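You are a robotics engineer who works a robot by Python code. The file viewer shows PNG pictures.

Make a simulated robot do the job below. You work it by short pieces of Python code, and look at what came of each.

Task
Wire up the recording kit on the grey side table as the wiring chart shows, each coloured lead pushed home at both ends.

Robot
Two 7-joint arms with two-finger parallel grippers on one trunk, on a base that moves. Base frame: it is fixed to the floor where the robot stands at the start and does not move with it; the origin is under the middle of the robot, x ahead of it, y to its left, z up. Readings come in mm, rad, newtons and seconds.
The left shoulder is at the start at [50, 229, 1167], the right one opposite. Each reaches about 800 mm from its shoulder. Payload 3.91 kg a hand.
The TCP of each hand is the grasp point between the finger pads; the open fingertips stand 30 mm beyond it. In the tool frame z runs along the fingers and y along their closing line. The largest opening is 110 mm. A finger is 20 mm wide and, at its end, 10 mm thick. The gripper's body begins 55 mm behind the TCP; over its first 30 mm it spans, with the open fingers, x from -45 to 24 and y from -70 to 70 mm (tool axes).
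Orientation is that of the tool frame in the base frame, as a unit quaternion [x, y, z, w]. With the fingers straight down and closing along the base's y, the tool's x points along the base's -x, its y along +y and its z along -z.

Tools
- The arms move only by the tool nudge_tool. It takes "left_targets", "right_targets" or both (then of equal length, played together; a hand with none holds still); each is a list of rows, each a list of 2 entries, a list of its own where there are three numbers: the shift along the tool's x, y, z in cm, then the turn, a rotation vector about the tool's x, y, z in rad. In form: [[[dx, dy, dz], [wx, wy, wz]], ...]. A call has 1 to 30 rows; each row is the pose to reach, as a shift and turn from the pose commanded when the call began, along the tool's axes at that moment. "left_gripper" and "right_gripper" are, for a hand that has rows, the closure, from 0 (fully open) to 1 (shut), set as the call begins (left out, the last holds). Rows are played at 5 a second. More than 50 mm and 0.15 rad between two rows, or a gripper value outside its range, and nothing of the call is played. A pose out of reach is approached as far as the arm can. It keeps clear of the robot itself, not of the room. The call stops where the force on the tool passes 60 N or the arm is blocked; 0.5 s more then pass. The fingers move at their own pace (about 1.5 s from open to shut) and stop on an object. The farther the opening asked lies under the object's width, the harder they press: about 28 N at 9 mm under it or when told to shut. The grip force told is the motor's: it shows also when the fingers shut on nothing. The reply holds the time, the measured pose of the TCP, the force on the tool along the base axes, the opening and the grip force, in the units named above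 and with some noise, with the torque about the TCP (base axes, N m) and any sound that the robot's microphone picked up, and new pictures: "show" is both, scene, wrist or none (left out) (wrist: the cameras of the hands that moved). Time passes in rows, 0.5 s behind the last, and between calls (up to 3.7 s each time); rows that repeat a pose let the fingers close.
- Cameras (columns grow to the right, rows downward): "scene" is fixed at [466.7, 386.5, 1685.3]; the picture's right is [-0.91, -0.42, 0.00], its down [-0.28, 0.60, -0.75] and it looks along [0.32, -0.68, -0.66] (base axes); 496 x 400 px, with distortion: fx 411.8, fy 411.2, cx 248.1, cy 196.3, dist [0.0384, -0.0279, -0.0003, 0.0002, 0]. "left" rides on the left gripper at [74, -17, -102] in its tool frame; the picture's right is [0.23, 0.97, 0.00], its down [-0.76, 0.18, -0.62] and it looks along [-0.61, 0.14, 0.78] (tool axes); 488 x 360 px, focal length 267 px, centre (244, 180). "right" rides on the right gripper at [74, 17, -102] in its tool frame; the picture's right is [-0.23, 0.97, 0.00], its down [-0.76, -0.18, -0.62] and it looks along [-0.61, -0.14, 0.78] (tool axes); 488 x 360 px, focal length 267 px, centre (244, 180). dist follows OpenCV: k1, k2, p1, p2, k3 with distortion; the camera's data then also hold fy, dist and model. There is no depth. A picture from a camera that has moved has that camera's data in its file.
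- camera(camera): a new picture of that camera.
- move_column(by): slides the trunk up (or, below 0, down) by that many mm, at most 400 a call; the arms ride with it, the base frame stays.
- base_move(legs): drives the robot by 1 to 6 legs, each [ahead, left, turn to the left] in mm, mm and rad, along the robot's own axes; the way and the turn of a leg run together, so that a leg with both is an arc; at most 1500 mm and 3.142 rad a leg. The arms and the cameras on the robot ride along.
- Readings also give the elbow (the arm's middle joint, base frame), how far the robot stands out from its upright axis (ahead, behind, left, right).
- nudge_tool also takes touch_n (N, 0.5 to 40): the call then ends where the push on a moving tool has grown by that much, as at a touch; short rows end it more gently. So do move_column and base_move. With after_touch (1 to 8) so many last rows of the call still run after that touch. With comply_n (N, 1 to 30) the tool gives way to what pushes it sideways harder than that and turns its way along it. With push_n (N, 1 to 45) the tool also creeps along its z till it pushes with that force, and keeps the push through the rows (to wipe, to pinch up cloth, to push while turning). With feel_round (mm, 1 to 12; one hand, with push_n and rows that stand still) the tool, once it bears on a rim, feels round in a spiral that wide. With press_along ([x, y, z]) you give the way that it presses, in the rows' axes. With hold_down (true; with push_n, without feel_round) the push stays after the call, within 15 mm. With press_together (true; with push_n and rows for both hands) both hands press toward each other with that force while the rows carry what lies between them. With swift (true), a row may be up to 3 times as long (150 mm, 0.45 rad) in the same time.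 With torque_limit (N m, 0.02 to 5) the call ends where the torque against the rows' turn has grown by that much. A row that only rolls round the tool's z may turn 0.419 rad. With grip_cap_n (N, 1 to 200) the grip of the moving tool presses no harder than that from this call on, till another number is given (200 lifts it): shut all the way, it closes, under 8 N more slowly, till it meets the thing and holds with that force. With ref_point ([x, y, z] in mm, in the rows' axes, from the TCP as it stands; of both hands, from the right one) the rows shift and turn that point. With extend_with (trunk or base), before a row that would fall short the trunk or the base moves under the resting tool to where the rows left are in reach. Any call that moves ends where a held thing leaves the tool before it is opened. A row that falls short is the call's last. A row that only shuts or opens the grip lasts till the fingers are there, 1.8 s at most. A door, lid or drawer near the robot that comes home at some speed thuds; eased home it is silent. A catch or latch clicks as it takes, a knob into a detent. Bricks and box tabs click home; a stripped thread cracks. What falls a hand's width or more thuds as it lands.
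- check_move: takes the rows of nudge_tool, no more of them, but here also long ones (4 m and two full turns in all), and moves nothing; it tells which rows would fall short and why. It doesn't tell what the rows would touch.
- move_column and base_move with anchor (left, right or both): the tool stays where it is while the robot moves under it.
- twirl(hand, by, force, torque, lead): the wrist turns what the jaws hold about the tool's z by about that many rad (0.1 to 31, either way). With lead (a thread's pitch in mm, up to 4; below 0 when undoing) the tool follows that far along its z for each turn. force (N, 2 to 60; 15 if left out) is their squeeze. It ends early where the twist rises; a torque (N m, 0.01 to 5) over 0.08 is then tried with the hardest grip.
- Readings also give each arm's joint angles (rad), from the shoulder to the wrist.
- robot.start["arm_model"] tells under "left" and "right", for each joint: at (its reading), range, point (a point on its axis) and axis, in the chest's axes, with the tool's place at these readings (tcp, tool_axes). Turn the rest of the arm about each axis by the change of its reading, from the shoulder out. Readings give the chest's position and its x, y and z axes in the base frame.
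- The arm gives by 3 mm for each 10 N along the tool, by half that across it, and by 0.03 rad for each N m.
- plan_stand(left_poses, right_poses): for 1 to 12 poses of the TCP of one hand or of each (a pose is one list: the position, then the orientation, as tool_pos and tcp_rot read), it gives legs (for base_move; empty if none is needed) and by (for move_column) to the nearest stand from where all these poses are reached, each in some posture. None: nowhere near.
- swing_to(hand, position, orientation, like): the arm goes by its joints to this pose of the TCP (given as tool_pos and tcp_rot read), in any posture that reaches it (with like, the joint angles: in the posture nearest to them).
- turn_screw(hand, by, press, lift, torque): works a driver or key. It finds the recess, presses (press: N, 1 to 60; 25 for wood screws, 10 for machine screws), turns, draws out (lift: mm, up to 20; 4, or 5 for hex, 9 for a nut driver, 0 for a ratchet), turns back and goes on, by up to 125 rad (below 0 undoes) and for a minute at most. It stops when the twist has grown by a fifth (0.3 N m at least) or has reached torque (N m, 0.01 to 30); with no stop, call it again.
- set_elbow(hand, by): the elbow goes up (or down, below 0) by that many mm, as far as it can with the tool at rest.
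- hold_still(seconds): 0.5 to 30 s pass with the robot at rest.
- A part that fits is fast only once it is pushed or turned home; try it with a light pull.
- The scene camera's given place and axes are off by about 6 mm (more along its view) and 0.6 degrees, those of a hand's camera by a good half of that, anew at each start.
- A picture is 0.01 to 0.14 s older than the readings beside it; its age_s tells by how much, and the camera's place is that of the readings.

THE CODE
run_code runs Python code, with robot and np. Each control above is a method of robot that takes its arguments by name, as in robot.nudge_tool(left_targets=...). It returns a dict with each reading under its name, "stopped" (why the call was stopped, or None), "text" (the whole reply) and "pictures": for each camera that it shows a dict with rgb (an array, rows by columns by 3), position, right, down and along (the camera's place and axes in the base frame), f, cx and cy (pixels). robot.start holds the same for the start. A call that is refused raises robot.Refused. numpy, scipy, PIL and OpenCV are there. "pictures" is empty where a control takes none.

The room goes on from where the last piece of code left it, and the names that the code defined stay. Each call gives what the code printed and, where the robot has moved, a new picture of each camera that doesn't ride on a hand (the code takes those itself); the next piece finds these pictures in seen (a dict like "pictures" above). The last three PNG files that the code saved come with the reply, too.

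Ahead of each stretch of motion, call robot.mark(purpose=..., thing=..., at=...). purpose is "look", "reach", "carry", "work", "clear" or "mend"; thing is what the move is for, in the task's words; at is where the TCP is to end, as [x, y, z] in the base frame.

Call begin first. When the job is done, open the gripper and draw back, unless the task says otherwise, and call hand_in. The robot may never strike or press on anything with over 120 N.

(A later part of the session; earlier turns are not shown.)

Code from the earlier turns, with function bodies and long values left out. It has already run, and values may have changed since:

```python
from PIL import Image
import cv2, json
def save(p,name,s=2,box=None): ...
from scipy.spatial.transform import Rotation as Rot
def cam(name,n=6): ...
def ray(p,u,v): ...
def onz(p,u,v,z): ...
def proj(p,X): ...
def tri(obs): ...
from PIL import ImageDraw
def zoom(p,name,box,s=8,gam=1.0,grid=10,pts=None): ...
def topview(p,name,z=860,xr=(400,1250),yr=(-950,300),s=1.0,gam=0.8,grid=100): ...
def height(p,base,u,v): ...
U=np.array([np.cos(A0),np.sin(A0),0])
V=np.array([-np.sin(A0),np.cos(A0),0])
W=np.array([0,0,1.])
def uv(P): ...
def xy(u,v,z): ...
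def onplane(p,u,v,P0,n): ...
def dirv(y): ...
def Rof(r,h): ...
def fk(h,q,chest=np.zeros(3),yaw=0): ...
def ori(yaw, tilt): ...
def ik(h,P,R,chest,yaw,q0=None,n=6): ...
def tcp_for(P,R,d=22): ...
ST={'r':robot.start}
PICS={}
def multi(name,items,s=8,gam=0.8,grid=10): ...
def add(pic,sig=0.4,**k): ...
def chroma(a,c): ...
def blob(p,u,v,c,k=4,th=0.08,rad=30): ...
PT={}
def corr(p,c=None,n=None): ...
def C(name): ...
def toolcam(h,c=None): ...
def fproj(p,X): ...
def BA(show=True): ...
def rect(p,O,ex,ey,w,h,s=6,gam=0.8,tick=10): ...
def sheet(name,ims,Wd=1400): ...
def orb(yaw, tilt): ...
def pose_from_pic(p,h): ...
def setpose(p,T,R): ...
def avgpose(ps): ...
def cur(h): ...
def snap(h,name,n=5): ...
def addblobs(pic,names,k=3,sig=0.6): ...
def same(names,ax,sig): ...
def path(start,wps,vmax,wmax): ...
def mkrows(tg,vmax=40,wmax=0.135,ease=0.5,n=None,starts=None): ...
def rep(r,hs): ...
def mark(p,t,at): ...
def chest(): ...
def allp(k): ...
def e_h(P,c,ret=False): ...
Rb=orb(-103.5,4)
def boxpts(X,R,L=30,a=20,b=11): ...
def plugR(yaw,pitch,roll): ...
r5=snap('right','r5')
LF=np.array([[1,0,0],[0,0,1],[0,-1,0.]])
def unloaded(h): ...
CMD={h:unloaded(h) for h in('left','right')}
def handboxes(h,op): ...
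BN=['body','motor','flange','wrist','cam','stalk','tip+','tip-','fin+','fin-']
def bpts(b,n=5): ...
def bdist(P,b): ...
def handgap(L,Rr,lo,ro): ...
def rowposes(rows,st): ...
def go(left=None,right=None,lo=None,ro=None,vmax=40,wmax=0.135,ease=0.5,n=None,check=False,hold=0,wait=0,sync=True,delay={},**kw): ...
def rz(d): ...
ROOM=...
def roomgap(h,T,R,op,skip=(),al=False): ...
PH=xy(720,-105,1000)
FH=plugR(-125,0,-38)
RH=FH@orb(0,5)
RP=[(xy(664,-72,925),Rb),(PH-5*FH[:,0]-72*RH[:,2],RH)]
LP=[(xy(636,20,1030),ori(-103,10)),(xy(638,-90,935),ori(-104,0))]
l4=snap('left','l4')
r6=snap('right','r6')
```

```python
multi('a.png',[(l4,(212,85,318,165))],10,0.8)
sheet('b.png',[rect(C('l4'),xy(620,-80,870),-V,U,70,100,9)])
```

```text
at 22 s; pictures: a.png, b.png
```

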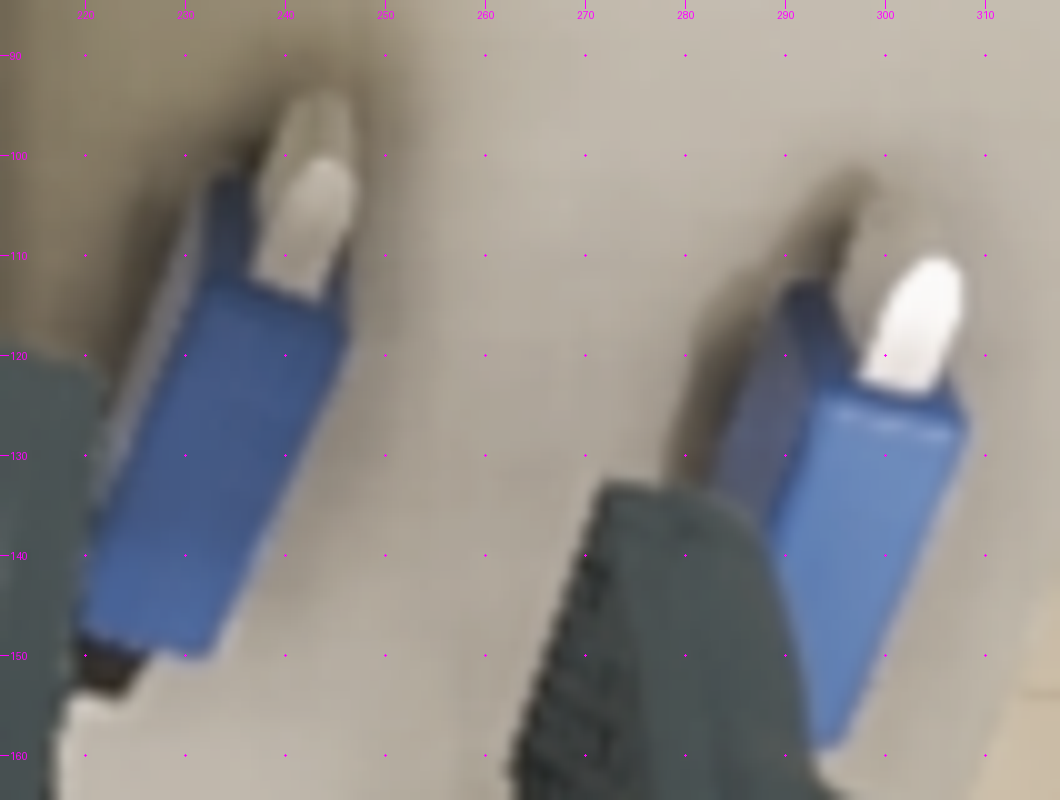

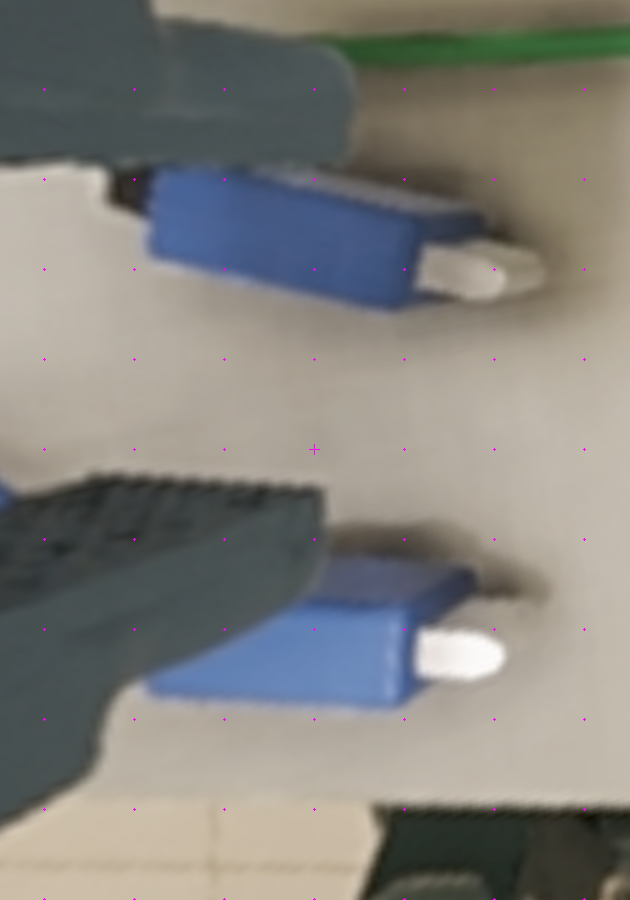

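```python
Pg=xy(644,-76.7,882.5)+16.5*dirv(-112.9);Rg=ori(-112.9,0)
mark('reach','blue lead',Pg)
go(left=[(Pg+[0,0,24],Rg),(Pg,Rg)],lo=21,vmax=12)
def grip(h,o,**kw):
    r=robot.nudge_tool(**{h+'_targets':[[[0,0,0],[0,0,0]]],h+'_gripper':1-o/110},**kw);ST['r']=r;rep(r,[h]);return r
grip('left',0)
l5=snap('left','l5');zoom(l5,'a.png',(160,60,360,240),5,0.8,20)
```

```text
t 23.5 stopped: None
  left uv [639.6 -93.1 883.4] F [ 0.5 -0.8  0.1] M [-0.01  0.02  0.01] open 21.8 grip 0.1 q [ 1.57  0.24 -1.88  1.94 -1.68  1.28 -0.09]
  >> left joints allow a turn about the tool's z of: [2.793, -3.142]
  err left [-0.4 -0.1  0.4] [-0.  3. -2.]
t 24.3 stopped: None
  left uv [639.4 -93.1 883.4] F [-0.  -0.4 -0.8] M [0.01 0.01 0.01] open 11.3 grip 28.0 q [ 1.57  0.24 -1.87  1.94 -1.68  1.29 -0.08]
  >> left_mean force: [-0.03, -0.31, -0.09]
  >> right_mean force: [-0.04, 0.03, -0.13]
  >> left joints allow a turn about the tool's z of: [2.793, -3.142]
at 24 s; pictures: scene, a.png
```

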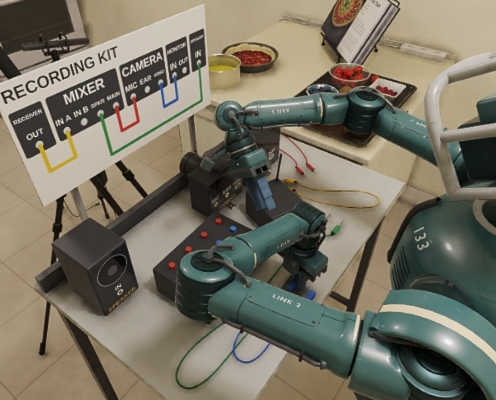

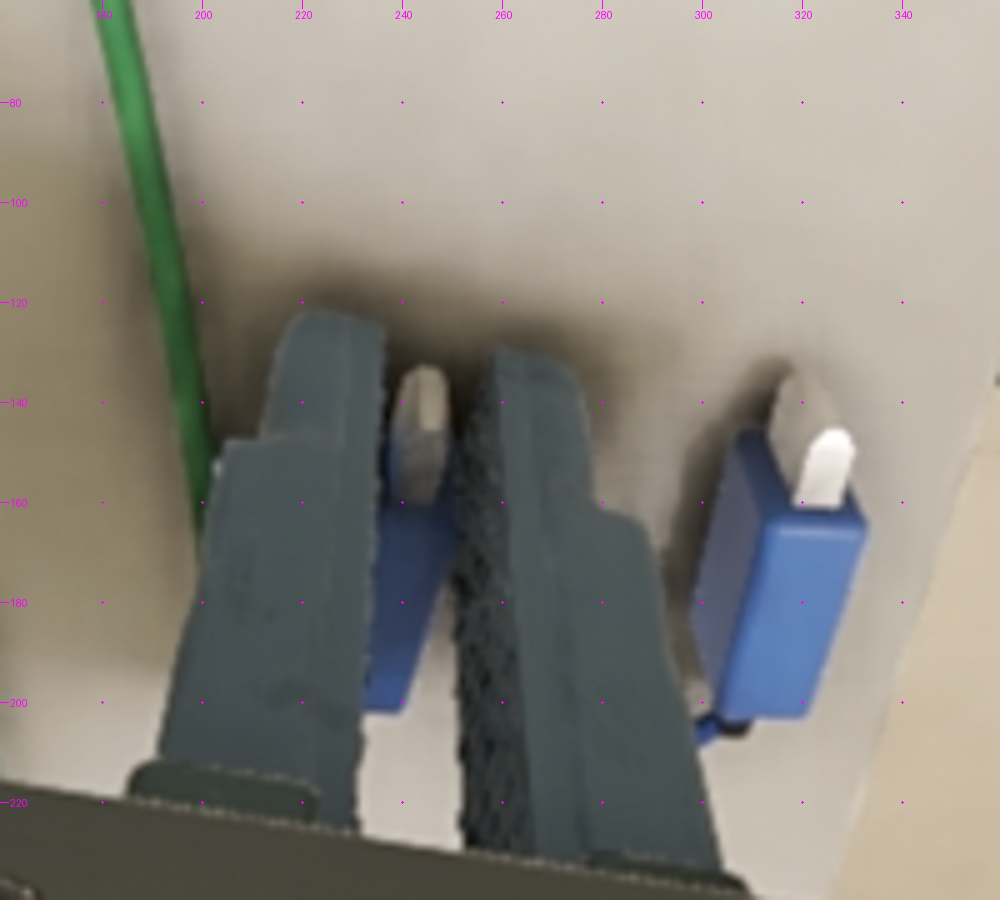

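```python
PL=np.array([-16.7,0,23.]);RL=FH@LF
LP=[(Pg+[0,0,45],Rg),(PH-RL@PL,RL)]
go(left=LP,check=True,vmax=25)
mark('carry','blue lead',LP[-1][0])
go(left=LP,vmax=25)
l5=snap('left','l5',2);r6=snap('right','r6',2)
T,R=cur('left');bp=boxpts(T+R@PL,R@LF.T,29,20,12)
zoom(l5,'a.png',(0,0,488,260),2,0.8,20,fproj(C('l5'),bp));zoom(r6,'b.png',(100,0,380,260),4,0.8,20,fproj(C('r6'),bp))
```

```text
10 rows: every row is in reach
 hand gap ((np.float64(20.7), 'fin-', 'tip-'), 9)
 room gap left ((np.float64(18.0), 'tip-', 'table'), 0)
t 26.8 stopped: None
  left uv [ 695.  -112.4 1014.2] F [-0.4 -0.6  0.3] M [ 0.02 -0.01 -0.02] open 11.3 grip 28.1 q [ 1.8   0.33 -1.9   2.32 -2.52  1.34  0.24]
  >> left joints allow a turn about the tool's z of: [3.142, -3.491]
  err left [-0.5 -0.4 -0.1] [ 2. -7. -1.]
at 27 s; pictures: scene, a.png, b.png
```

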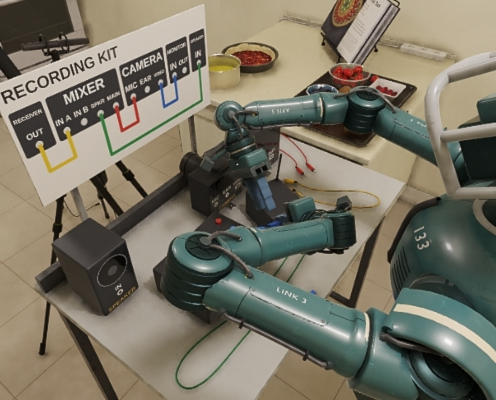

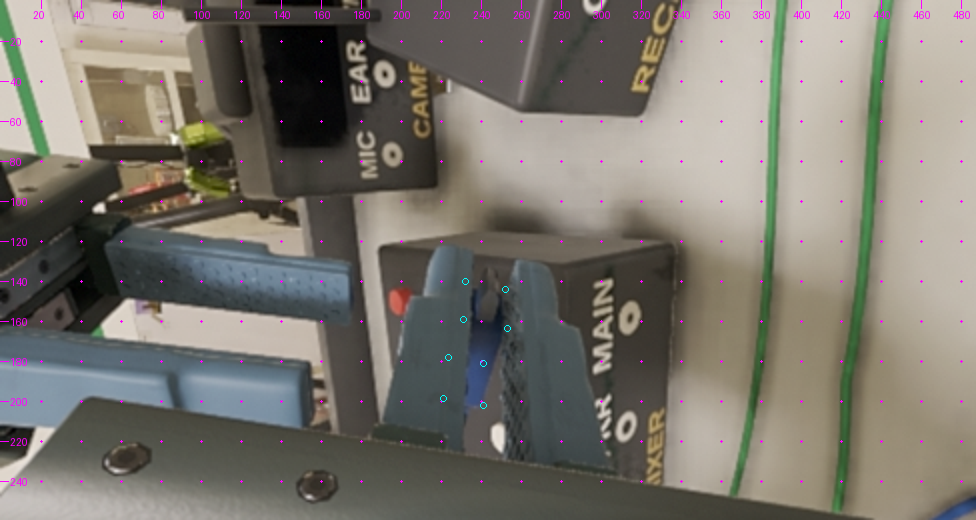

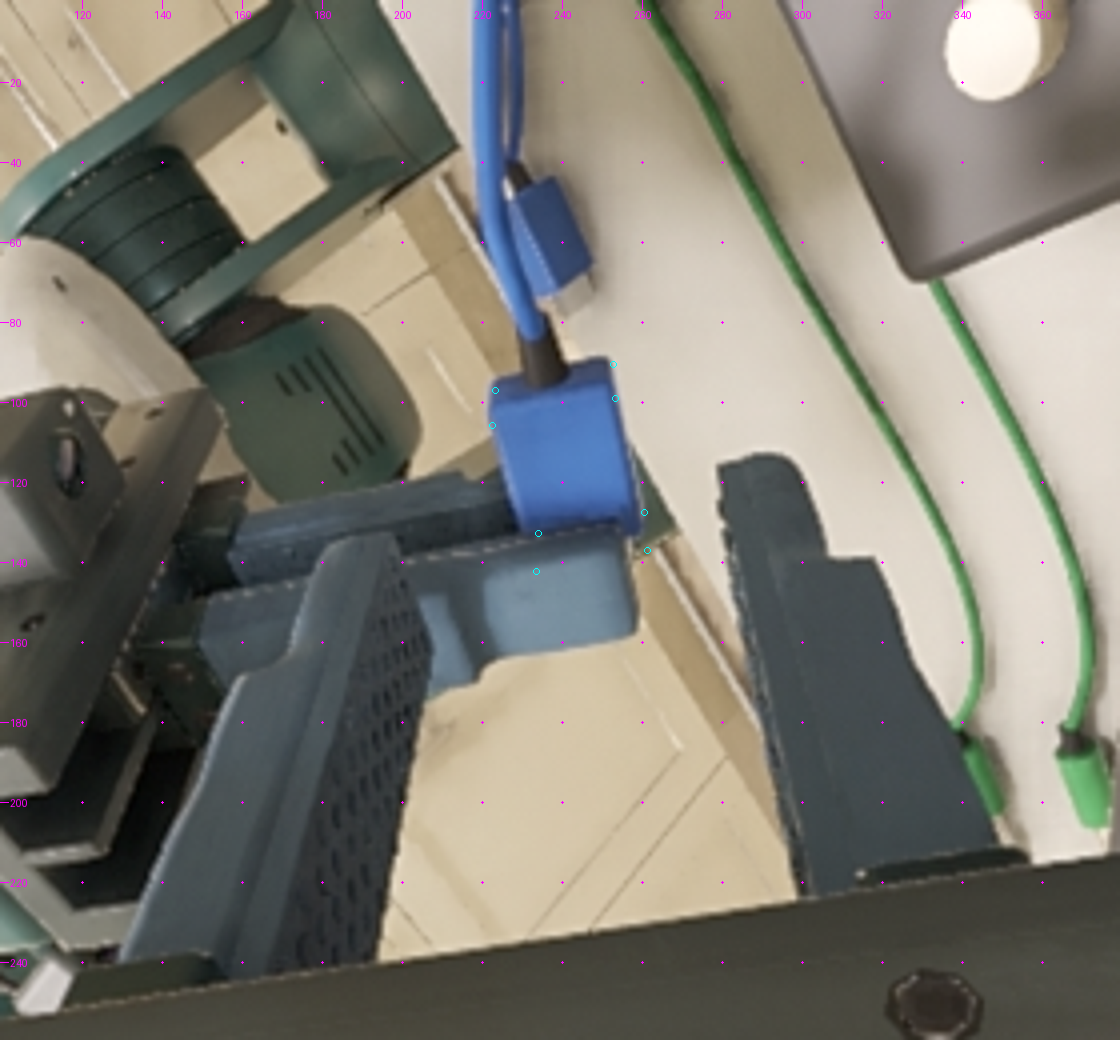

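```python
T,R=cur('left');Pc=T+R@PL;F=R@LF.T
Rr=F@orb(0,5);Pr=Pc-6.5*F[:,0]-24*Rr[:,2]
mark('reach','blue lead',Pr)
go(right=[(Pr+24*F[:,2]-1*F[:,0],Rr),(Pr,Rr)],ro=30,vmax=10)
print(handgap(cur('left'),cur('right'),11,30))
grip('right',0)
print(ST['r']['left_force'])
l6=snap('left','l6',3);r7=snap('right','r7',3)
T,R=cur('left');Pc=T+R@PL;F=R@LF.T;bp=boxpts(Pc,F,29,20,12)
T,R=cur('right');print(R.T@(Pc-T),Rot.from_matrix(F.T@R@orb(0,5).T).as_rotvec())
zoom(l6,'a.png',(100,60,340,240),4,0.8,20,fproj(C('l6'),bp));zoom(r7,'b.png',(140,60,340,240),4,0.8,20,fproj(C('r7'),bp))
```

```text
t 28.3 stopped: None
  right uv [ 736.8 -104.8 1019. ] F [ 0.5 -0.1  1. ] M [ 0.01 -0.03  0.01] open 30.0 grip 0.2 q [ 1.62  0.22 -1.65  1.19 -0.87  1.74 -0.17]
  >> right joints allow a turn about the tool's z of: [3.665, -2.967]
  err right [ 0.6 -0.   0. ] [-3.  4.  3.]
(np.float64(3.1), 'fin+', 'tip-')
t 29.1 stopped: None
  right uv [ 736.8 -104.9 1019.2] F [-1.2 -0.2  0.9] M [ 0.01 -0.02 -0.02] open 20.0 grip 27.4 q [ 1.62  0.22 -1.65  1.19 -0.87  1.74 -0.17]
  >> left_mean force: [0.39, -0.23, -0.56]
  >> right_mean force: [-0.53, 0.2, 0.42]
  >> right joints allow a turn about the tool's z of: [3.665, -2.967]
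[0.7, -0.6, -0.8]
[-6.788 -0.746 25.507] [-0.001 -0.006 -0.002]
at 29 s; pictures: scene, a.png, b.png
```

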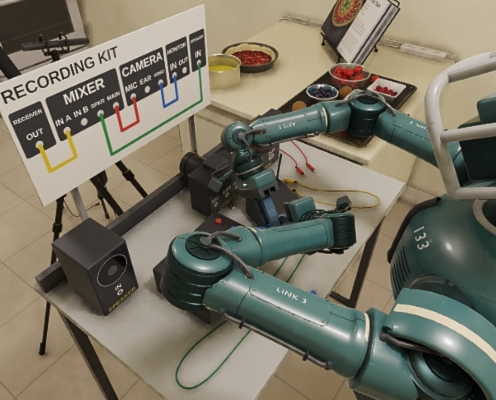

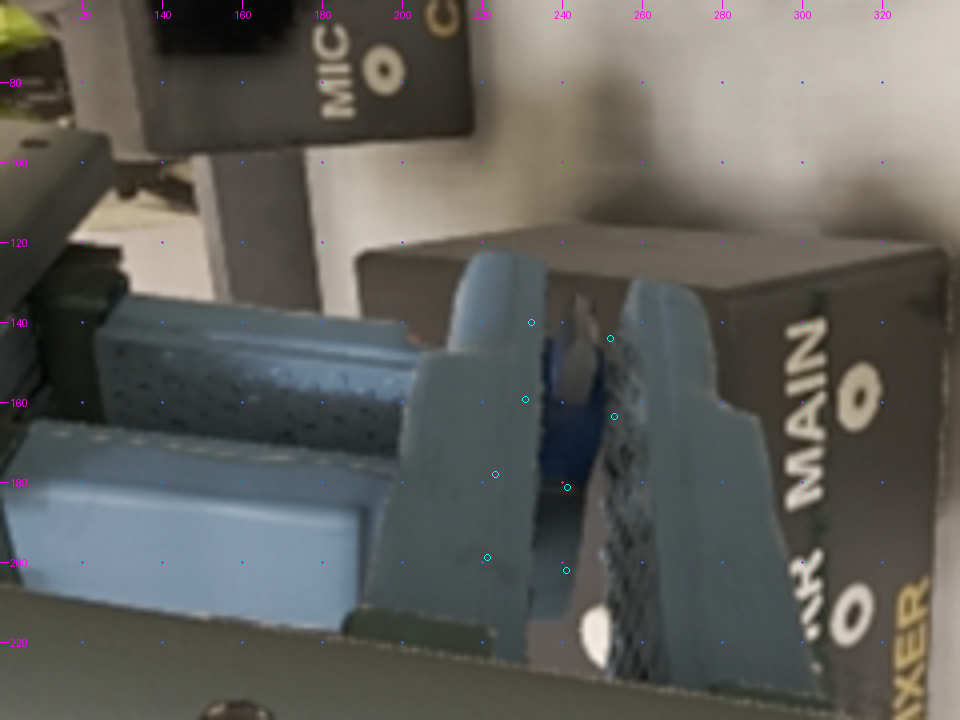

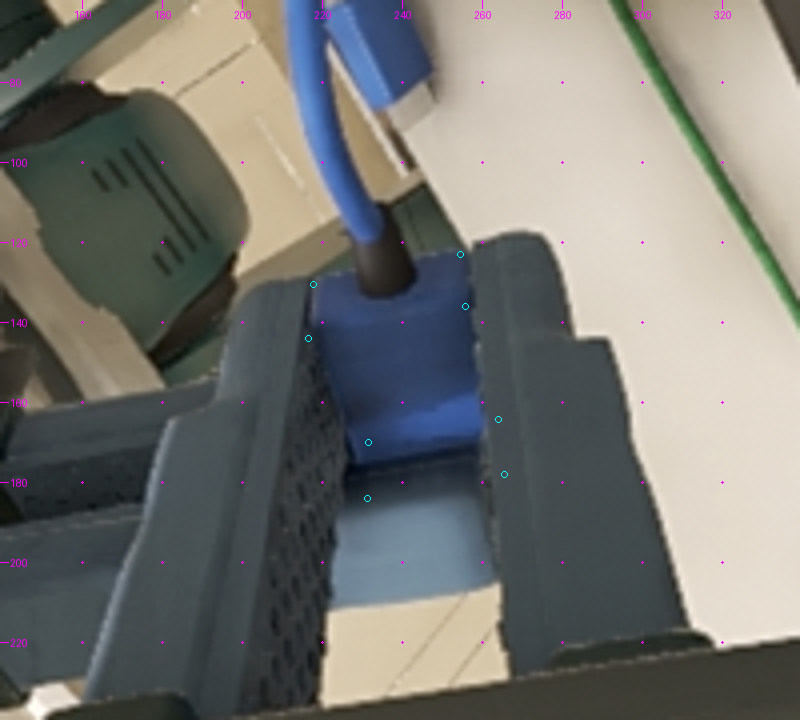

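```python
T,R=CMD['left']
mark('clear','blue lead',T-38*R[:,2]+3*R[:,0])
go(left=[(T-38*R[:,2]+3*R[:,0],R)],lo=23,wait=2,vmax=13)
l7=snap('left','l7',3);r8=snap('right','r8',3)
PR=np.array([-6.8,0,25.3]);T,R=cur('right');Pc=T+R@PR;F=R@orb(0,5).T;bp=boxpts(Pc,F,29,21,12)
bp=np.r_[bp,boxpts(Pc+19.5*F[:,0],F,10,16,0)]
zoom(l7,'a.png',(170,70,300,190),7,0.7,10,fproj(C('l7'),bp));zoom(r8,'b.png',(190,95,300,205),7,0.7,10,fproj(C('r8'),bp))
def ring(pic,X,yaw,w=26,h=22,s=8):
    p=C(pic);ex=dirv(yaw-90)
    for it in range(3):
        a=rect(p,X,ex,W,w+6,h+6,s,tick=None).astype(float).mean(2);H,Wd=a.shape
        core=a[int(H/2-8*s):int(H/2+8*s),int(Wd/2-8*s):int(Wd/2+8*s)]
        th=(np.percentile(core,80)+np.percentile(a,20))/2
        m=(a>th).astype(np.uint8);m[:3*s]=0
        from scipy.ndimage import binary_fill_holes
        m=cv2.morphologyEx(binary_fill_holes(m).astype(np.uint8),cv2.MORPH_OPEN,cv2.getStructuringElement(cv2.MORPH_ELLIPSE,(9*s+1,)*2))
        n,l,st,ce=cv2.connectedComponentsWithStats(m);i=1+np.argmin(np.linalg.norm(ce[1:]-[Wd/2,H/2],axis=1))
        X=X+ex*((ce[i][0]+.5-Wd/2)/s)+W*((H/2-ce[i][1]-.5)/s)
    return fproj(p,X)[0],X,(st[i,2]/s,st[i,3]/s)
YAW=dict(INA=-9.6,INB=-9.6,SPKR=-9.6,MAIN=-9.6,ROUT=-32.3,MIC=-11,EAR=-11,VID=-11,MIN=-11,MOUT=-11,SIN=-11)
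def addrings(pic,names,sig=0.3):
    for n in names:
        q,X,sz=ring(pic,PT[n],YAW[n],34 if n in('VID','MIN','MOUT') else 26,24 if n in('SPKR','SIN') else 22);print(pic,n,uv(X-PT[n]).round(2),sz);add(pic,sig,**{n:q})
addrings('l4',['MAIN','SPKR']);addrings('l6',['MAIN','SPKR','MIC','EAR']);addrings('l7',['MAIN','MIC','EAR']);addrings('r4',['MAIN','SPKR']);addrings('r3',['MAIN']);addrings('l2',['MIC','EAR','VID','MOUT'])
```

```text
t 30.8 stopped: None
  left uv [ 666.9 -103.4 1036.9] F [-0.9 -0.5 -0.5] M [ 0.01 -0.02  0.02] open 22.9 grip 0.1 q [ 1.86  0.34 -1.85  2.43 -2.45  1.41  0.28]
  >> left joints allow a turn about the tool's z of: [3.316, -3.491]
  err left [-1.  -0.4 -0.5] [ 2. -3. -3.]
l4 MAIN [ 0.   -0.07  0.18] (np.float64(15.5), np.float64(15.75))
l4 SPKR [-0.    0.06  0.23] (np.float64(15.75), np.float64(16.0))
l6 MAIN [-0.01  0.74 -0.24] (np.float64(15.75), np.float64(15.5))
l6 SPKR [-0.02  1.15 -0.37] (np.float64(16.25), np.float64(17.0))
l6 MIC [0.01 1.   0.08] (np.float64(15.5), np.float64(16.0))
l6 EAR [0.01 0.8  0.18] (np.float64(15.375), np.float64(16.0))
l7 MAIN [-0.01  0.42  0.49] (np.float64(15.75), np.float64(16.25))
l7 MIC [0.01 0.9  0.13] (np.float64(15.875), np.float64(15.75))
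l7 EAR [0.01 0.74 0.24] (np.float64(15.625), np.float64(16.0))
r4 MAIN [-0.    0.21  1.56] (np.float64(15.25), np.float64(15.5))
r4 SPKR [ 0.01 -0.36  1.42] (np.float64(14.625), np.float64(15.875))
r3 MAIN [ 0.   -0.14 -0.06] (np.float64(15.25), np.float64(15.875))
l2 MIC [ 0.    0.29 -0.3 ] (np.float64(16.0), np.float64(17.25))
l2 EAR [0.   0.22 0.12] (np.float64(16.25), np.float64(17.625))
l2 VID [ 0.    0.25 -0.19] (np.float64(26.25), np.float64(17.875))
l2 MOUT [0.01 0.5  0.49] (np.float64(25.75), np.float64(17.0))
at 31 s; pictures: scene, a.png, b.png
```

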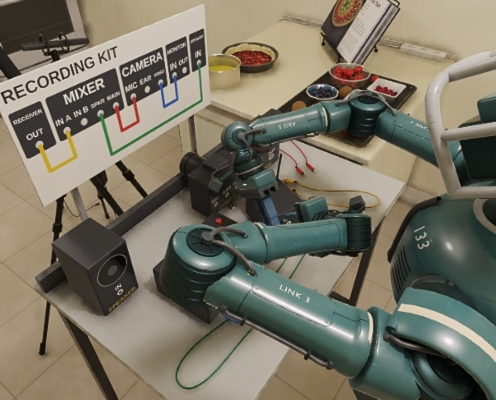

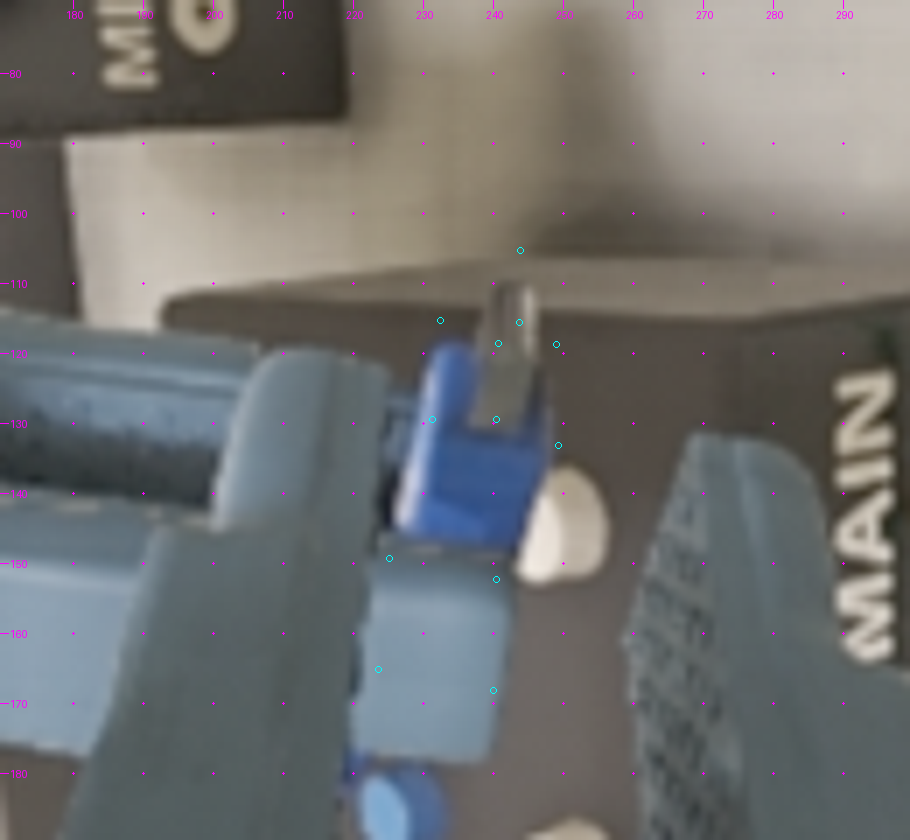

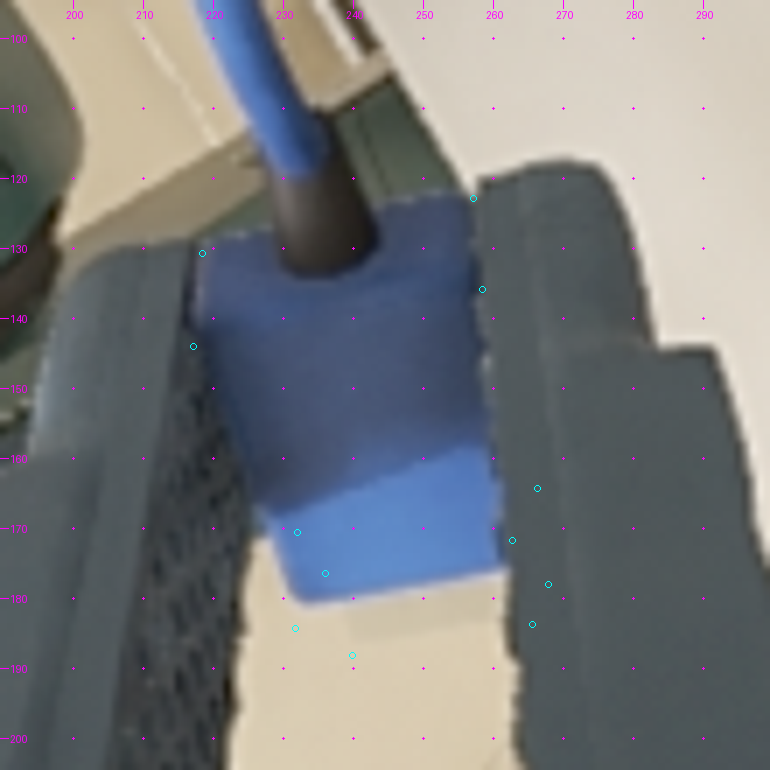

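```python
BA(['MAIN','SPKR','MIC','VID','ROUT','mfr'])
LP=[(xy(630,-98,1020),Rot.from_matrix([CMD['left'][1],ori(-104,0)]).mean().as_matrix()),(xy(598,-93,925),ori(-104,0))]
go(left=LP,check=True,vmax=25)
mark('reach','blue lead',LP[-1][0])
go(left=LP,vmax=25)
l8=snap('left','l8',3)
zoom(l8,'a.png',(0,0,488,260),2,0.8,20)
sheet('b.png',[rect(C('l8'),xy(600,-80,870.5),-V,U,70,60,9)])
```

```text
rms 0.47
left [ 0.8 -1.4 -3.1] [-2.5 -1.8  0.2] +- [0.3 0.3 0.5] [1.4 1.4 1.2]
right [ 1.3 -1.   4.7] [ 1.5  3.1 -6.6] +- [0.3 0.4 0.5] [1.9 1.7 1.4]
scene [ 0.3  4.1 12.8] [-17.5   0.1  -6.1] +- [2.8 2.6 2.2] [2.4 2.6 2.3]
r1 [ 859.6 -475.1  857.2] [1.8 1.6 2.2] {'l2': array([ 0.7, -1.9])}
SPKR [745.1 -30.  888.7] [0.4 0.3 0.5] 
MAIN [746.1 -86.1 888.6] [0.3 0.3 0.5] 
ROUT [ 749.8 -224.7  888.3] [0.5 0.5 0.7] 
MIC [ 951.4 -168.2  888.3] [1.2 0.6 1. ] 
VID [ 950.1 -268.3  888.3] [1.2 0.9 1. ] 
mfr [ 748.4 -115.3  850.1] [0.7 0.8 1.1] 
9 rows: every row is in reach
 hand gap ((np.float64(10.9), 'tip-', 'fin-'), 0)
 room gap left ((np.float64(45.0), 'tip+', 'table'), 8)
t 33.1 stopped: None
  left uv [597.6 -92.2 926.3] F [-0.8  0.8  0.1] M [-0.01 -0.02  0.02] open 22.9 grip 0.1 q [ 1.61  0.25 -1.78  2.1  -1.64  1.38  0.22]
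  >> left joints allow a turn about the tool's z of: [3.142, -2.793]
  err left [-0.8  1.   0.9] [-3.  3.  2.]
at 33 s; pictures: scene, a.png, b.png
```

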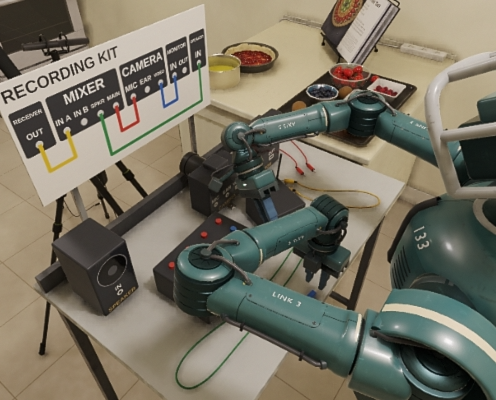

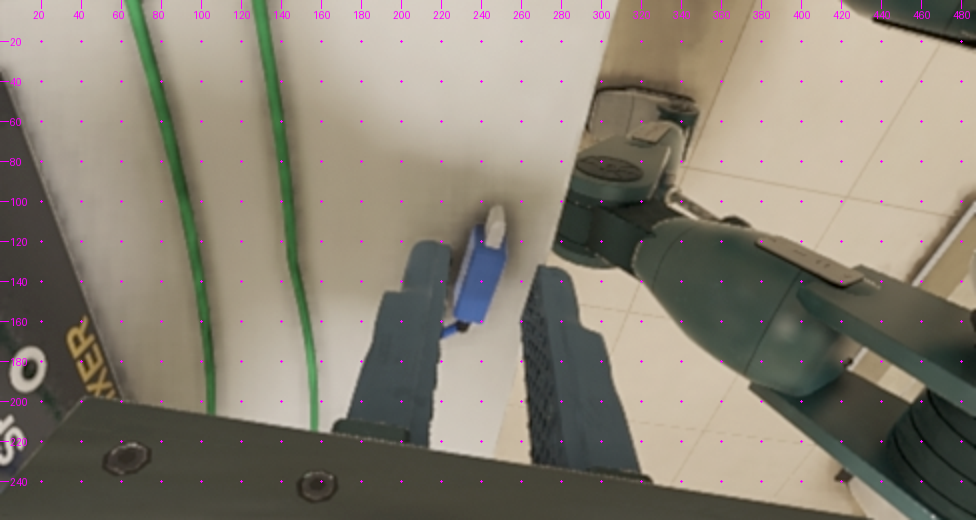

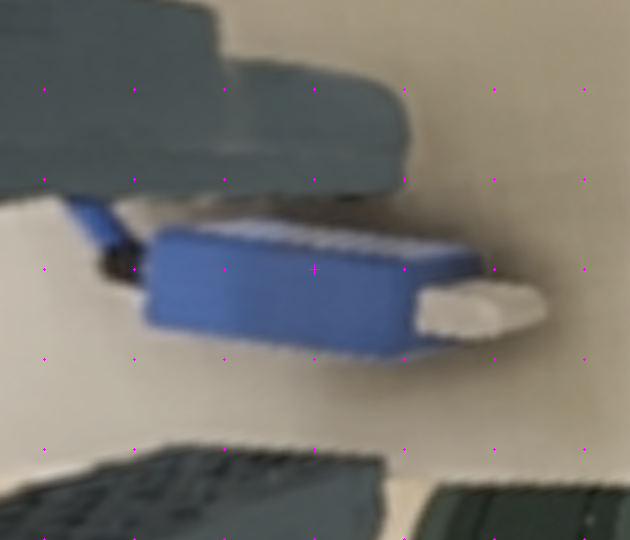

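```python
Pg=xy(597.8,-76,882.3)+16*dirv(-107.8);Rg=ori(-107.8,0)
mark('reach','blue lead',Pg)
go(left=[(Pg+[0,0,24],Rg),(Pg,Rg)],vmax=12)
grip('left',0)
T,R=cur('left');PL=R.T@(xy(597.8,-76,860.5)-T);PL[1]=0;print(PL)
PH=xy(712,-112,1000);FH=plugR(-133,0,-35);RL=FH@LF
LP=[(Pg+[0,0,50],Rg),(PH-RL@PL,RL)]
Rv=orb(-11,5)
RP=[(tcp_for(xy(735,-210,992),orb(-70,5),25),plugR(-70,0,-15)@orb(0,5)),(tcp_for(xy(815,-268,972),Rv,25),Rv)]
go(left=LP,right=RP,check=True,vmax=25)
```

```text
t 34.3 stopped: None
  left uv [594.6 -91.4 882.8] F [-0.1  0.2  0.7] M [0.03 0.03 0.  ] open 22.9 grip 0.0 q [ 1.54  0.23 -1.86  2.07 -1.74  1.32  0.16]
  >> left joints allow a turn about the tool's z of: [3.142, -3.142]
  err left [-0.6  0.   0.3] [ 1.  3. -0.]
t 35.1 stopped: None
  left uv [594.7 -91.5 882.7] F [ 0.6 -0.2  0.2] M [ 0.01 -0.02  0.  ] open 10.9 grip 28.1 q [ 1.54  0.23 -1.86  2.07 -1.75  1.32  0.16]
  >> left_mean force: [0.01, -0.21, 0.06]
  >> right_mean force: [0.14, -0.13, -0.09]
  >> left joints allow a turn about the tool's z of: [3.142, -3.142]
[-16.171   0.     22.029]
18 rows: every row is in reach
 hand gap ((np.float64(50.0), 'body', 'tip-'), 1)
 room gap left ((np.float64(11.3), 'tip+', 'table'), 0)
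 room gap right ((np.float64(16.8), 'fin-', 'ant2'), 17)
at 35 s; pictures: scene
```

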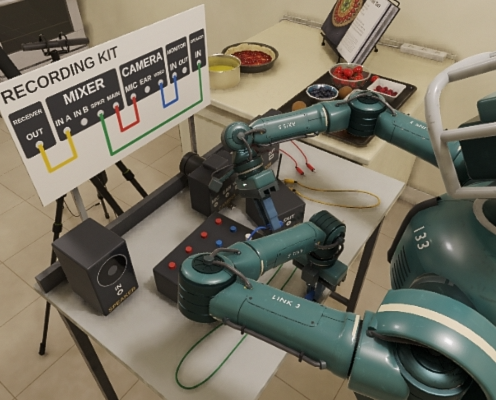

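```python
RP[-1]=(tcp_for(xy(805,-268,972),Rv,25),Rv)
mark('carry','blue lead',RP[-1][0])
go(left=LP,right=RP,vmax=25)
l9=snap('left','l9',3);r9=snap('right','r9',3)
ant=np.array([xy(873,-230.7,z) for z in(932,960,990,1020)]+[xy(842,-305.4,z) for z in(932,960,990,1020)])
zoom(l9,'a.png',(0,0,488,260),2,0.8,20,fproj(C('l9'),ant));zoom(r9,'b.png',(0,0,488,270),3,0.7,20,np.r_[fproj(C('r9'),ant),allp('r9')])
```

```text
t 39.3 stopped: None
  left uv [ 688.3 -115.8 1014.1] F [ 0.8 -1.1 -0.2] M [ 0.02 -0.02  0.01] open 10.9 grip 27.6 q [ 1.76  0.4  -1.92  2.36 -2.66  1.24  0.16]
  right uv [ 803.2 -268.3  996.4] F [-0.6  0.1 -0.3] M [-0.01 -0.02  0.  ] open 20.0 grip 28.0 q [ 1.65  0.71 -1.62  1.68 -1.58  1.52 -2.15]
  >> left joints allow a turn about the tool's z of: [4.189, -3.665]
  >> right joints allow a turn about the tool's z of: [5.061, -0.698]
  err left [0.9 0.8 0.7] [-1. -0.  0.]
  err right [ 0.  -0.3 -0.1] [3. 4. 1.]
at 39 s; pictures: scene, a.png, b.png
```

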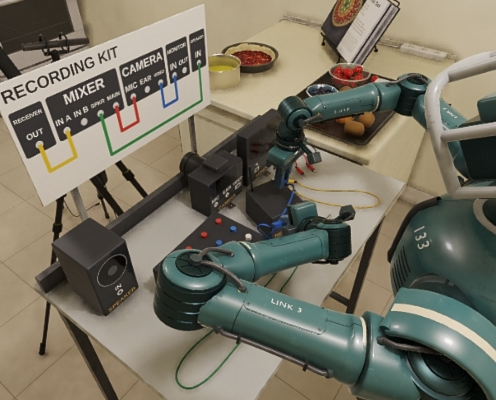

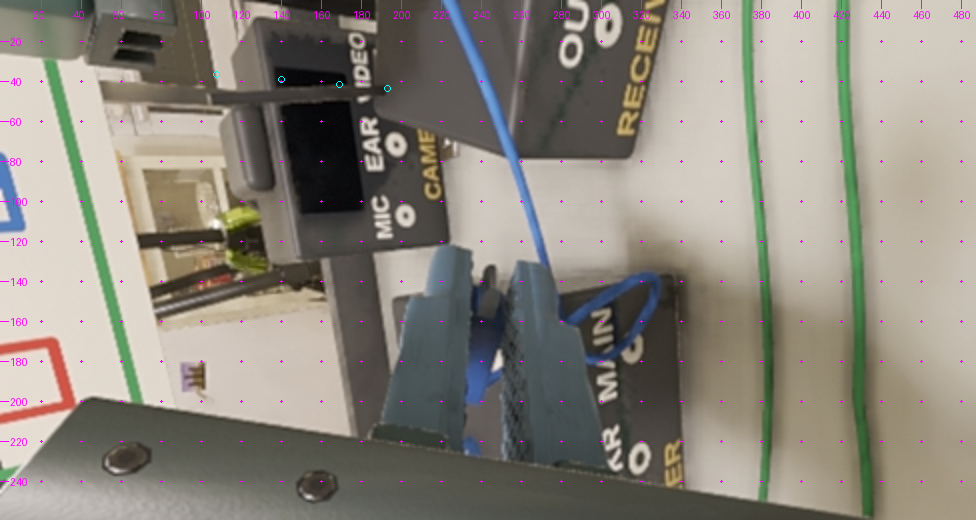

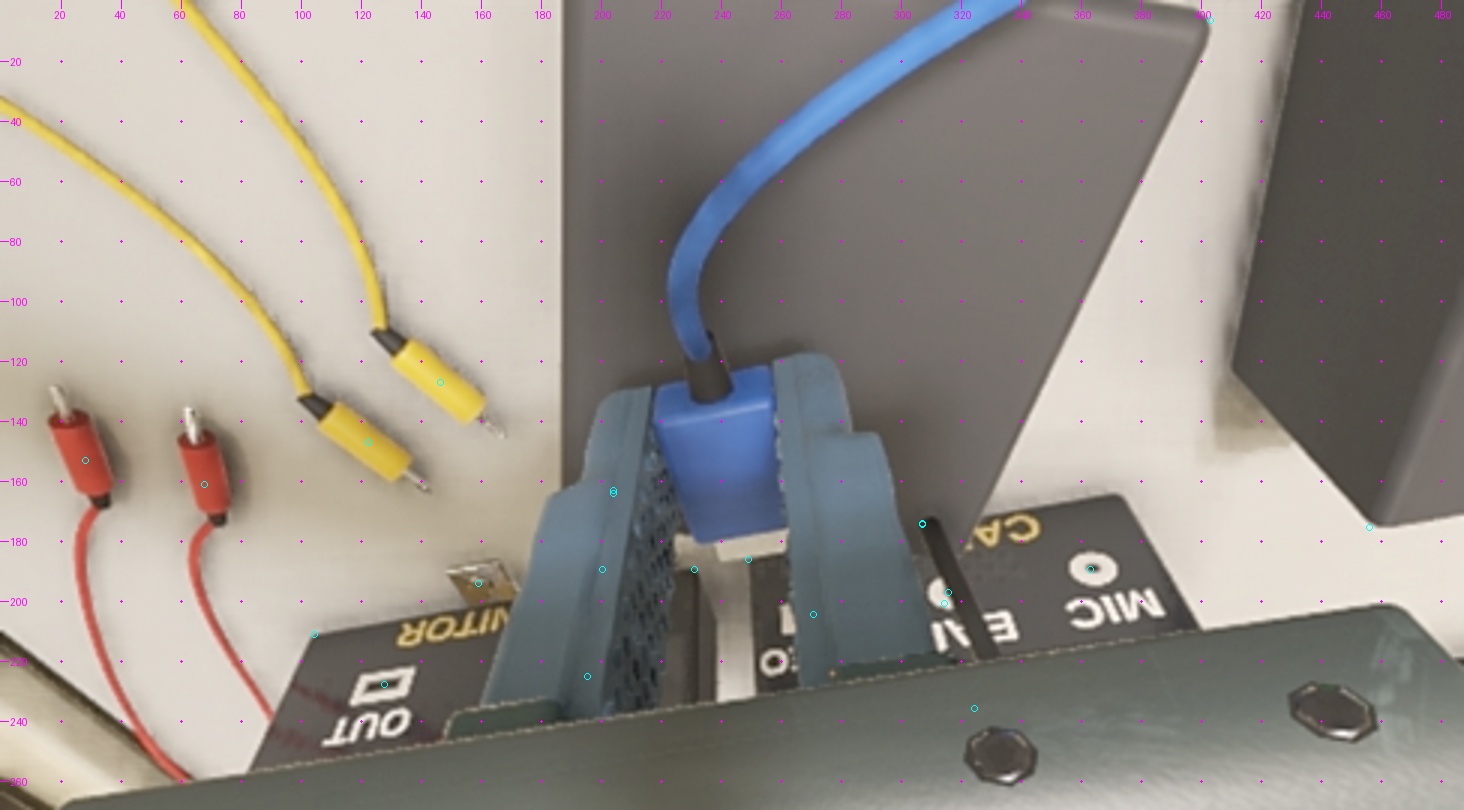

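```python
addrings('r9',['MIC','MOUT']);addrings('l9',['MIC','EAR','ROUT','SPKR']);addblobs('r9',['y1','y2','r1','r2'],k=6,sig=1.)
add('r9',0.8,a1=(309.5,173.5),ofr=(104,210.3),cfl=(373,163.3));add('l9',1,a1=(193,44))
BA(['MAIN','SPKR','MIC','EAR','VID','MOUT','ROUT','a1','a2','cfl','cfr','ofl','ofr'])
def linefit(base,obs):
    A=[]
    for k,u,v in obs:
        o,d=ray(C(k),u,v);n=np.cross(base-o,d);A.append(n/np.linalg.norm(n))
    d=np.linalg.svd(np.array(A))[2][-1];return d/d[2],np.array(A)@d
d1,e=linefit(PT['a1'],[('s0',249,166.5),('l2',136.5,210),('l9',60,45.5),('r9',328.5,218)]);print(uv(d1),e)
def top(base,d,u,v):
    o,r_=ray(C('s0'),u,v);t=np.linalg.lstsq(np.stack([d,-r_],1),o-base,rcond=None);return uv(base+d*t[0][0]),t[1]
print(top(PT['a1'],d1,249,166.5))
n=dirv(-32.3+90);d2=d1-2*(d1@n)*n;print(uv(d2),top(PT['a2'],d2,280.6,153.5))
multi('a.png',[(r9,(205,105,285,215)),(PICS['l7'],(215,100,260,185))],10,0.7)
```

```text
r9 MIC [ 0.01  1.14 -0.14] (np.float64(15.625), np.float64(16.0))
r9 MOUT [-0.   -0.42  0.78] (np.float64(25.125), np.float64(15.75))
l9 MIC [0.01 0.73 0.94] (np.float64(15.875), np.float64(16.0))
l9 EAR [0.01 0.68 0.93] (np.float64(16.0), np.float64(16.625))
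l9 ROUT [0.33 0.82 1.06] (np.float64(16.0), np.float64(16.625))
l9 SPKR [-0.01  0.5   1.35] (np.float64(15.75), np.float64(16.25))
r9 y1 [-1.   0.1]
r9 y2 [-0.6 -0.5]
r9 r1 [ 1.3 -3. ]
r9 r2 [-0.7 -2.1]
rms 0.49
left [ 0.8 -1.3 -3.2] [-2.5 -2.  -0.2] +- [0.2 0.3 0.4] [1.4 1.3 1.1]
right [ 1.1 -1.   4.7] [ 1.7  4.  -6.4] +- [0.3 0.4 0.4] [1.8 1.6 1.3]
scene [-0.4  4.9 13.5] [-16.7   1.   -5.4] +- [2.7 2.5 2.1] [2.3 2.4 2.2]
r1 [ 859.1 -474.6  855.8] [1.3 1.5 1.9] {'l2': array([ 1.4, -2.5])}
SPKR [745.  -29.9 889.1] [0.3 0.3 0.5] 
MAIN [745.9 -86.  889. ] [0.3 0.3 0.5] 
ROUT [ 749.7 -224.5  888.8] [0.4 0.4 0.7] 
MIC [ 950.3 -167.8  889.3] [0.9 0.4 0.8] 
EAR [ 949.7 -217.9  889.3] [0.9 0.5 0.8] 
VID [ 949.2 -267.9  889.3] [1.  0.8 0.8] 
MOUT [ 945.8 -441.3  891.5] [2.2 2.8 2.6] 
ofr [ 949.6 -491.2  850.6] [1.3 1.4 1.1] 
cfl [ 952.  -144.5  851. ] [3.7 1.  3.8] 
cfr [ 952.4 -292.2  850.8] [1.5 1.1 1. ] 
a1 [ 870.7 -229.4  933.9] [1.5 0.7 1.5] 
ofl [ 952.4 -315.4  850.7] [1.8 1.4 1.1] 
a2 [ 841.4 -305.1  933.7] [1.8 1.  1.8] 
[0.045 0.089 1.   ] [ 0.007  0.015 -0.025  0.006]
(array([ 874.683, -221.587, 1022.069]), array([0.355]))
[-0.029 -0.095  1.   ] (array([ 838.812, -313.63 , 1024.079]), array([0.266]))
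at 39 s; pictures: a.png
```

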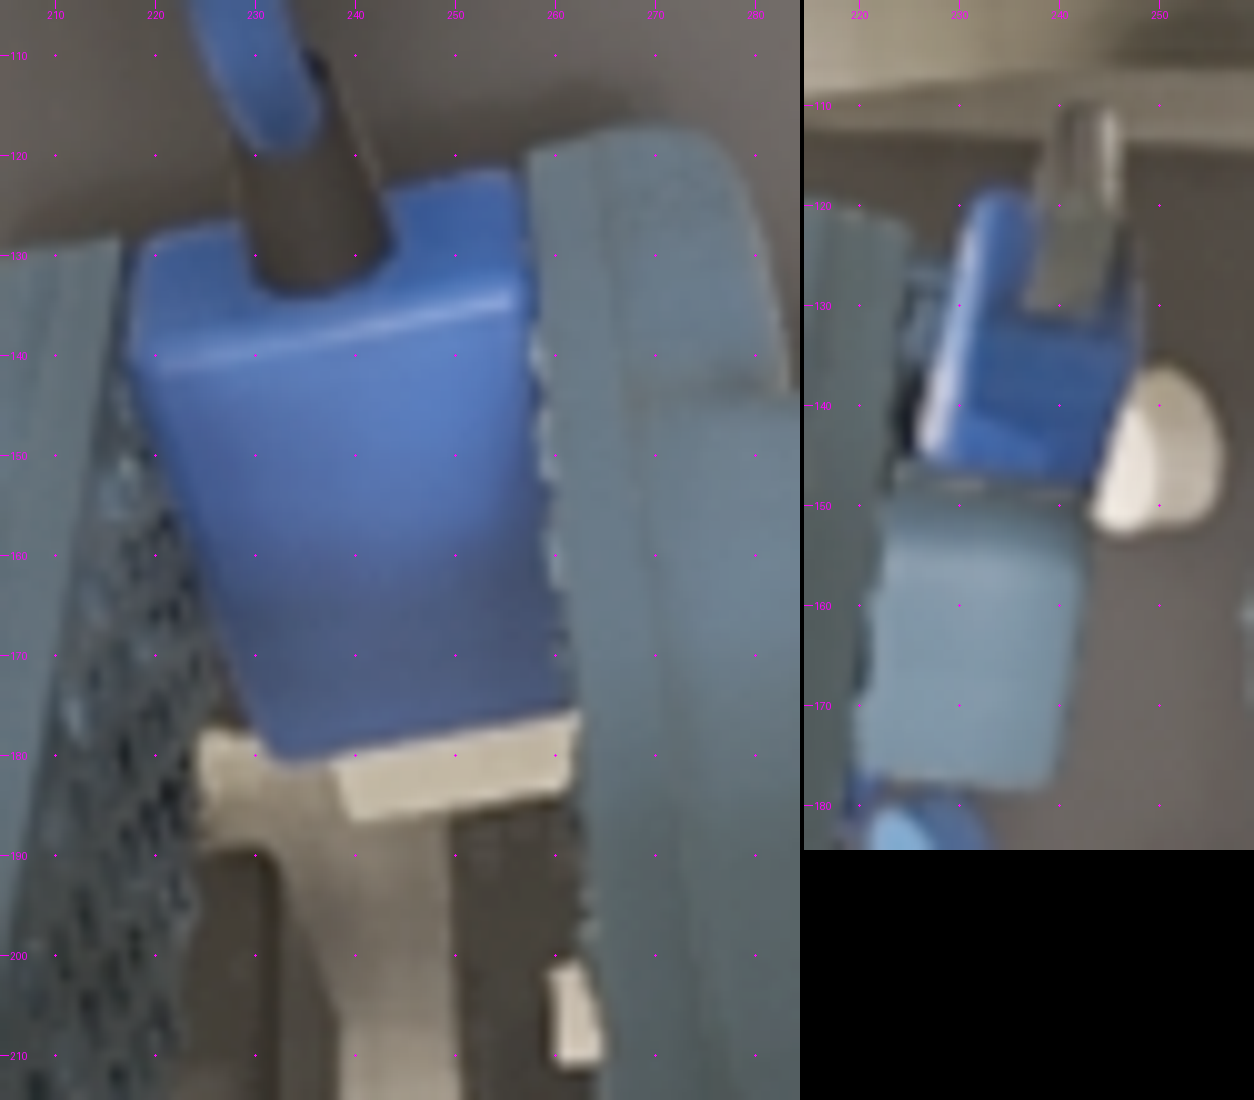

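```python
def intool(p,T,R):
    q=dict(p);q.update(position=R.T@(p['position']-T),right=R.T@p['right'],down=R.T@p['down'],along=R.T@p['along']);return q
Ft=orb(0,5).T  # plug axes in tool frame
pl=intool(intool(C('l7'),PICS['r8']['T'],PICS['r8']['R']),PR,Ft);pr=intool(toolcam('right'),PR,Ft)
ey=np.array([0,1.,0]);ez=np.array([0,0,1.])
for nm,q,y in (('tip far',(243,110),7),('tip near',(242.7,119),-7),('root near',(240,131),-7),('root up',(236.7,130.3),-7),('root lo',(243.7,131.5),-7),('body up',(225.8,143),-10),('body lo',(245,143),-10),('fing c1',(242.7,150),-11),('fing c2',(239,177.5),-16)):
    print(nm,onplane(pl,*q,ey*y,ey))
for nm,q,z in (('rear bottom',(237,124.5),-5.5),('rear top',(237,137.8),5.5),('front top',(242,179.8),5.5),('nose l',(240,186.5),1.5),('nose r',(261,183.7),1.5),('left side',(224,161),5)):
    print(nm,onplane(pr,*q,ez*z,ez))
def alignz(d):
    d=d/np.linalg.norm(d);return Rot.from_rotvec(np.cross(W,d)).as_matrix()
ROOM['ant1']=(PT['a1']-83*d1,alignz(d1),((-2.5,-2.5,0),(2.5,2.5,175)));ROOM['ant2']=(PT['a2']-83*d2,alignz(d2),((-2.5,-2.5,0),(2.5,2.5,175)))
ROOM['camera']=(xy(951,-218,850.5),rz(-11),((0,-75,0),(72,75,122)))
TIP=PR+Ft@[23,0,0]
for d in (-8,-4,0,10):
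    print(d,roomgap('right',PT['VID']+d*dirv(-11)-Rv@TIP,Rv,20,al=True))
sc=C('s0');print('camera top',[uv(onplane(sc,*q,PT['VID'],U)).round() for q in((207.7,185),(242,157.5))])
```

```text
tip far [21.593  7.    -0.068]
tip near [21.662 -7.     0.055]
root near [12.858 -7.    -0.068]
root up [12.88  -7.     2.171]
root lo [13.041 -7.    -2.541]
body up [  3.533 -10.      7.631]
body lo [  6.394 -10.     -4.943]
fing c1 [  1.278 -11.     -4.505]
fing c2 [-18.669 -16.     -6.278]
rear bottom [-16.308   0.065  -5.5  ]
rear top [-15.536  -0.115   5.5  ]
front top [12.781 -4.103  5.5  ]
nose l [21.566 -7.308  1.5  ]
nose r [22.251  5.407  1.5  ]
left side [ -2.438 -10.443   5.   ]
-8 [(np.float64(0.3), 'body', 'ant1'), (np.float64(14.0), 'fin+', 'receiver'), (np.float64(14.8), 'motor', 'hump'), (np.float64(17.2), 'motor', 'camera')]
-4 [(np.float64(4.0), 'body', 'ant1'), (np.float64(10.8), 'motor', 'hump'), (np.float64(16.9), 'motor', 'camera'), (np.float64(17.1), 'flange', 'monitor')]
0 [(np.float64(5.6), 'flange', 'ant1'), (np.float64(6.9), 'motor', 'hump'), (np.float64(14.1), 'body', 'camera'), (np.float64(14.5), 'flange', 'monitor')]
10 [(np.float64(1.4), 'motor', 'hump'), (np.float64(4.1), 'body', 'camera'), (np.float64(6.1), 'body', 'monitor'), (np.float64(8.7), 'flange', 'ant1')]
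camera top [array([ 949., -141.,  978.]), array([ 949., -291.,  976.])]
at 39 s; pictures: none, as the robot has not moved
```

```python
TIP=PR+Ft@[22,-0.3,0]
ROOM['camera']=(xy(950.5,-218,850.5),rz(-11),((0,-75,0),(72,75,127)))
ROOM['hump']=(xy(950.5,-218,850.5),rz(-11),((10,-27,127),(60,27,145)))
def wire(p,name,box,boxes,s=6,gam=0.6):
    zoom(p,'/tmp/_z.bmp',box,s,gam,10);im=Image.open('/tmp/_z.bmp').copy();d=ImageDraw.Draw(im)
    for O,A,b in boxes:
        q=(fproj(p,bpts(b,2)@A.T+O)-box[:2]+.5)*s
        for i in range(8):
            for k in(1,2,4):
                if not i&k:d.line([*q[i],*q[i|k]],fill=(255,255,0))
    return im
s2=snap('scene','s2');hb=handboxes('left',110);hr=handboxes('right',20)
sheet('a.png',[wire(C('s0'),'',(420,225,480,320),[(PICS['l0']['T'],PICS['l0']['R'],hb[1])]),wire(C('s1'),'',(395,95,455,165),[(PICS['r1']['T'],PICS['r1']['R'],hb[i]) for i in(0,1)]),wire(C('s0'),'',(180,140,250,200),[ROOM['hump']]),wire(C('l9'),'',(100,0,160,135),[ROOM['hump'],ROOM['camera']],5),wire(C('s2'),'',(255,95,325,200),[(*cur('right'),hr[i]) for i in(0,1,4)])])
```

```text
at 39 s; pictures: a.png
```

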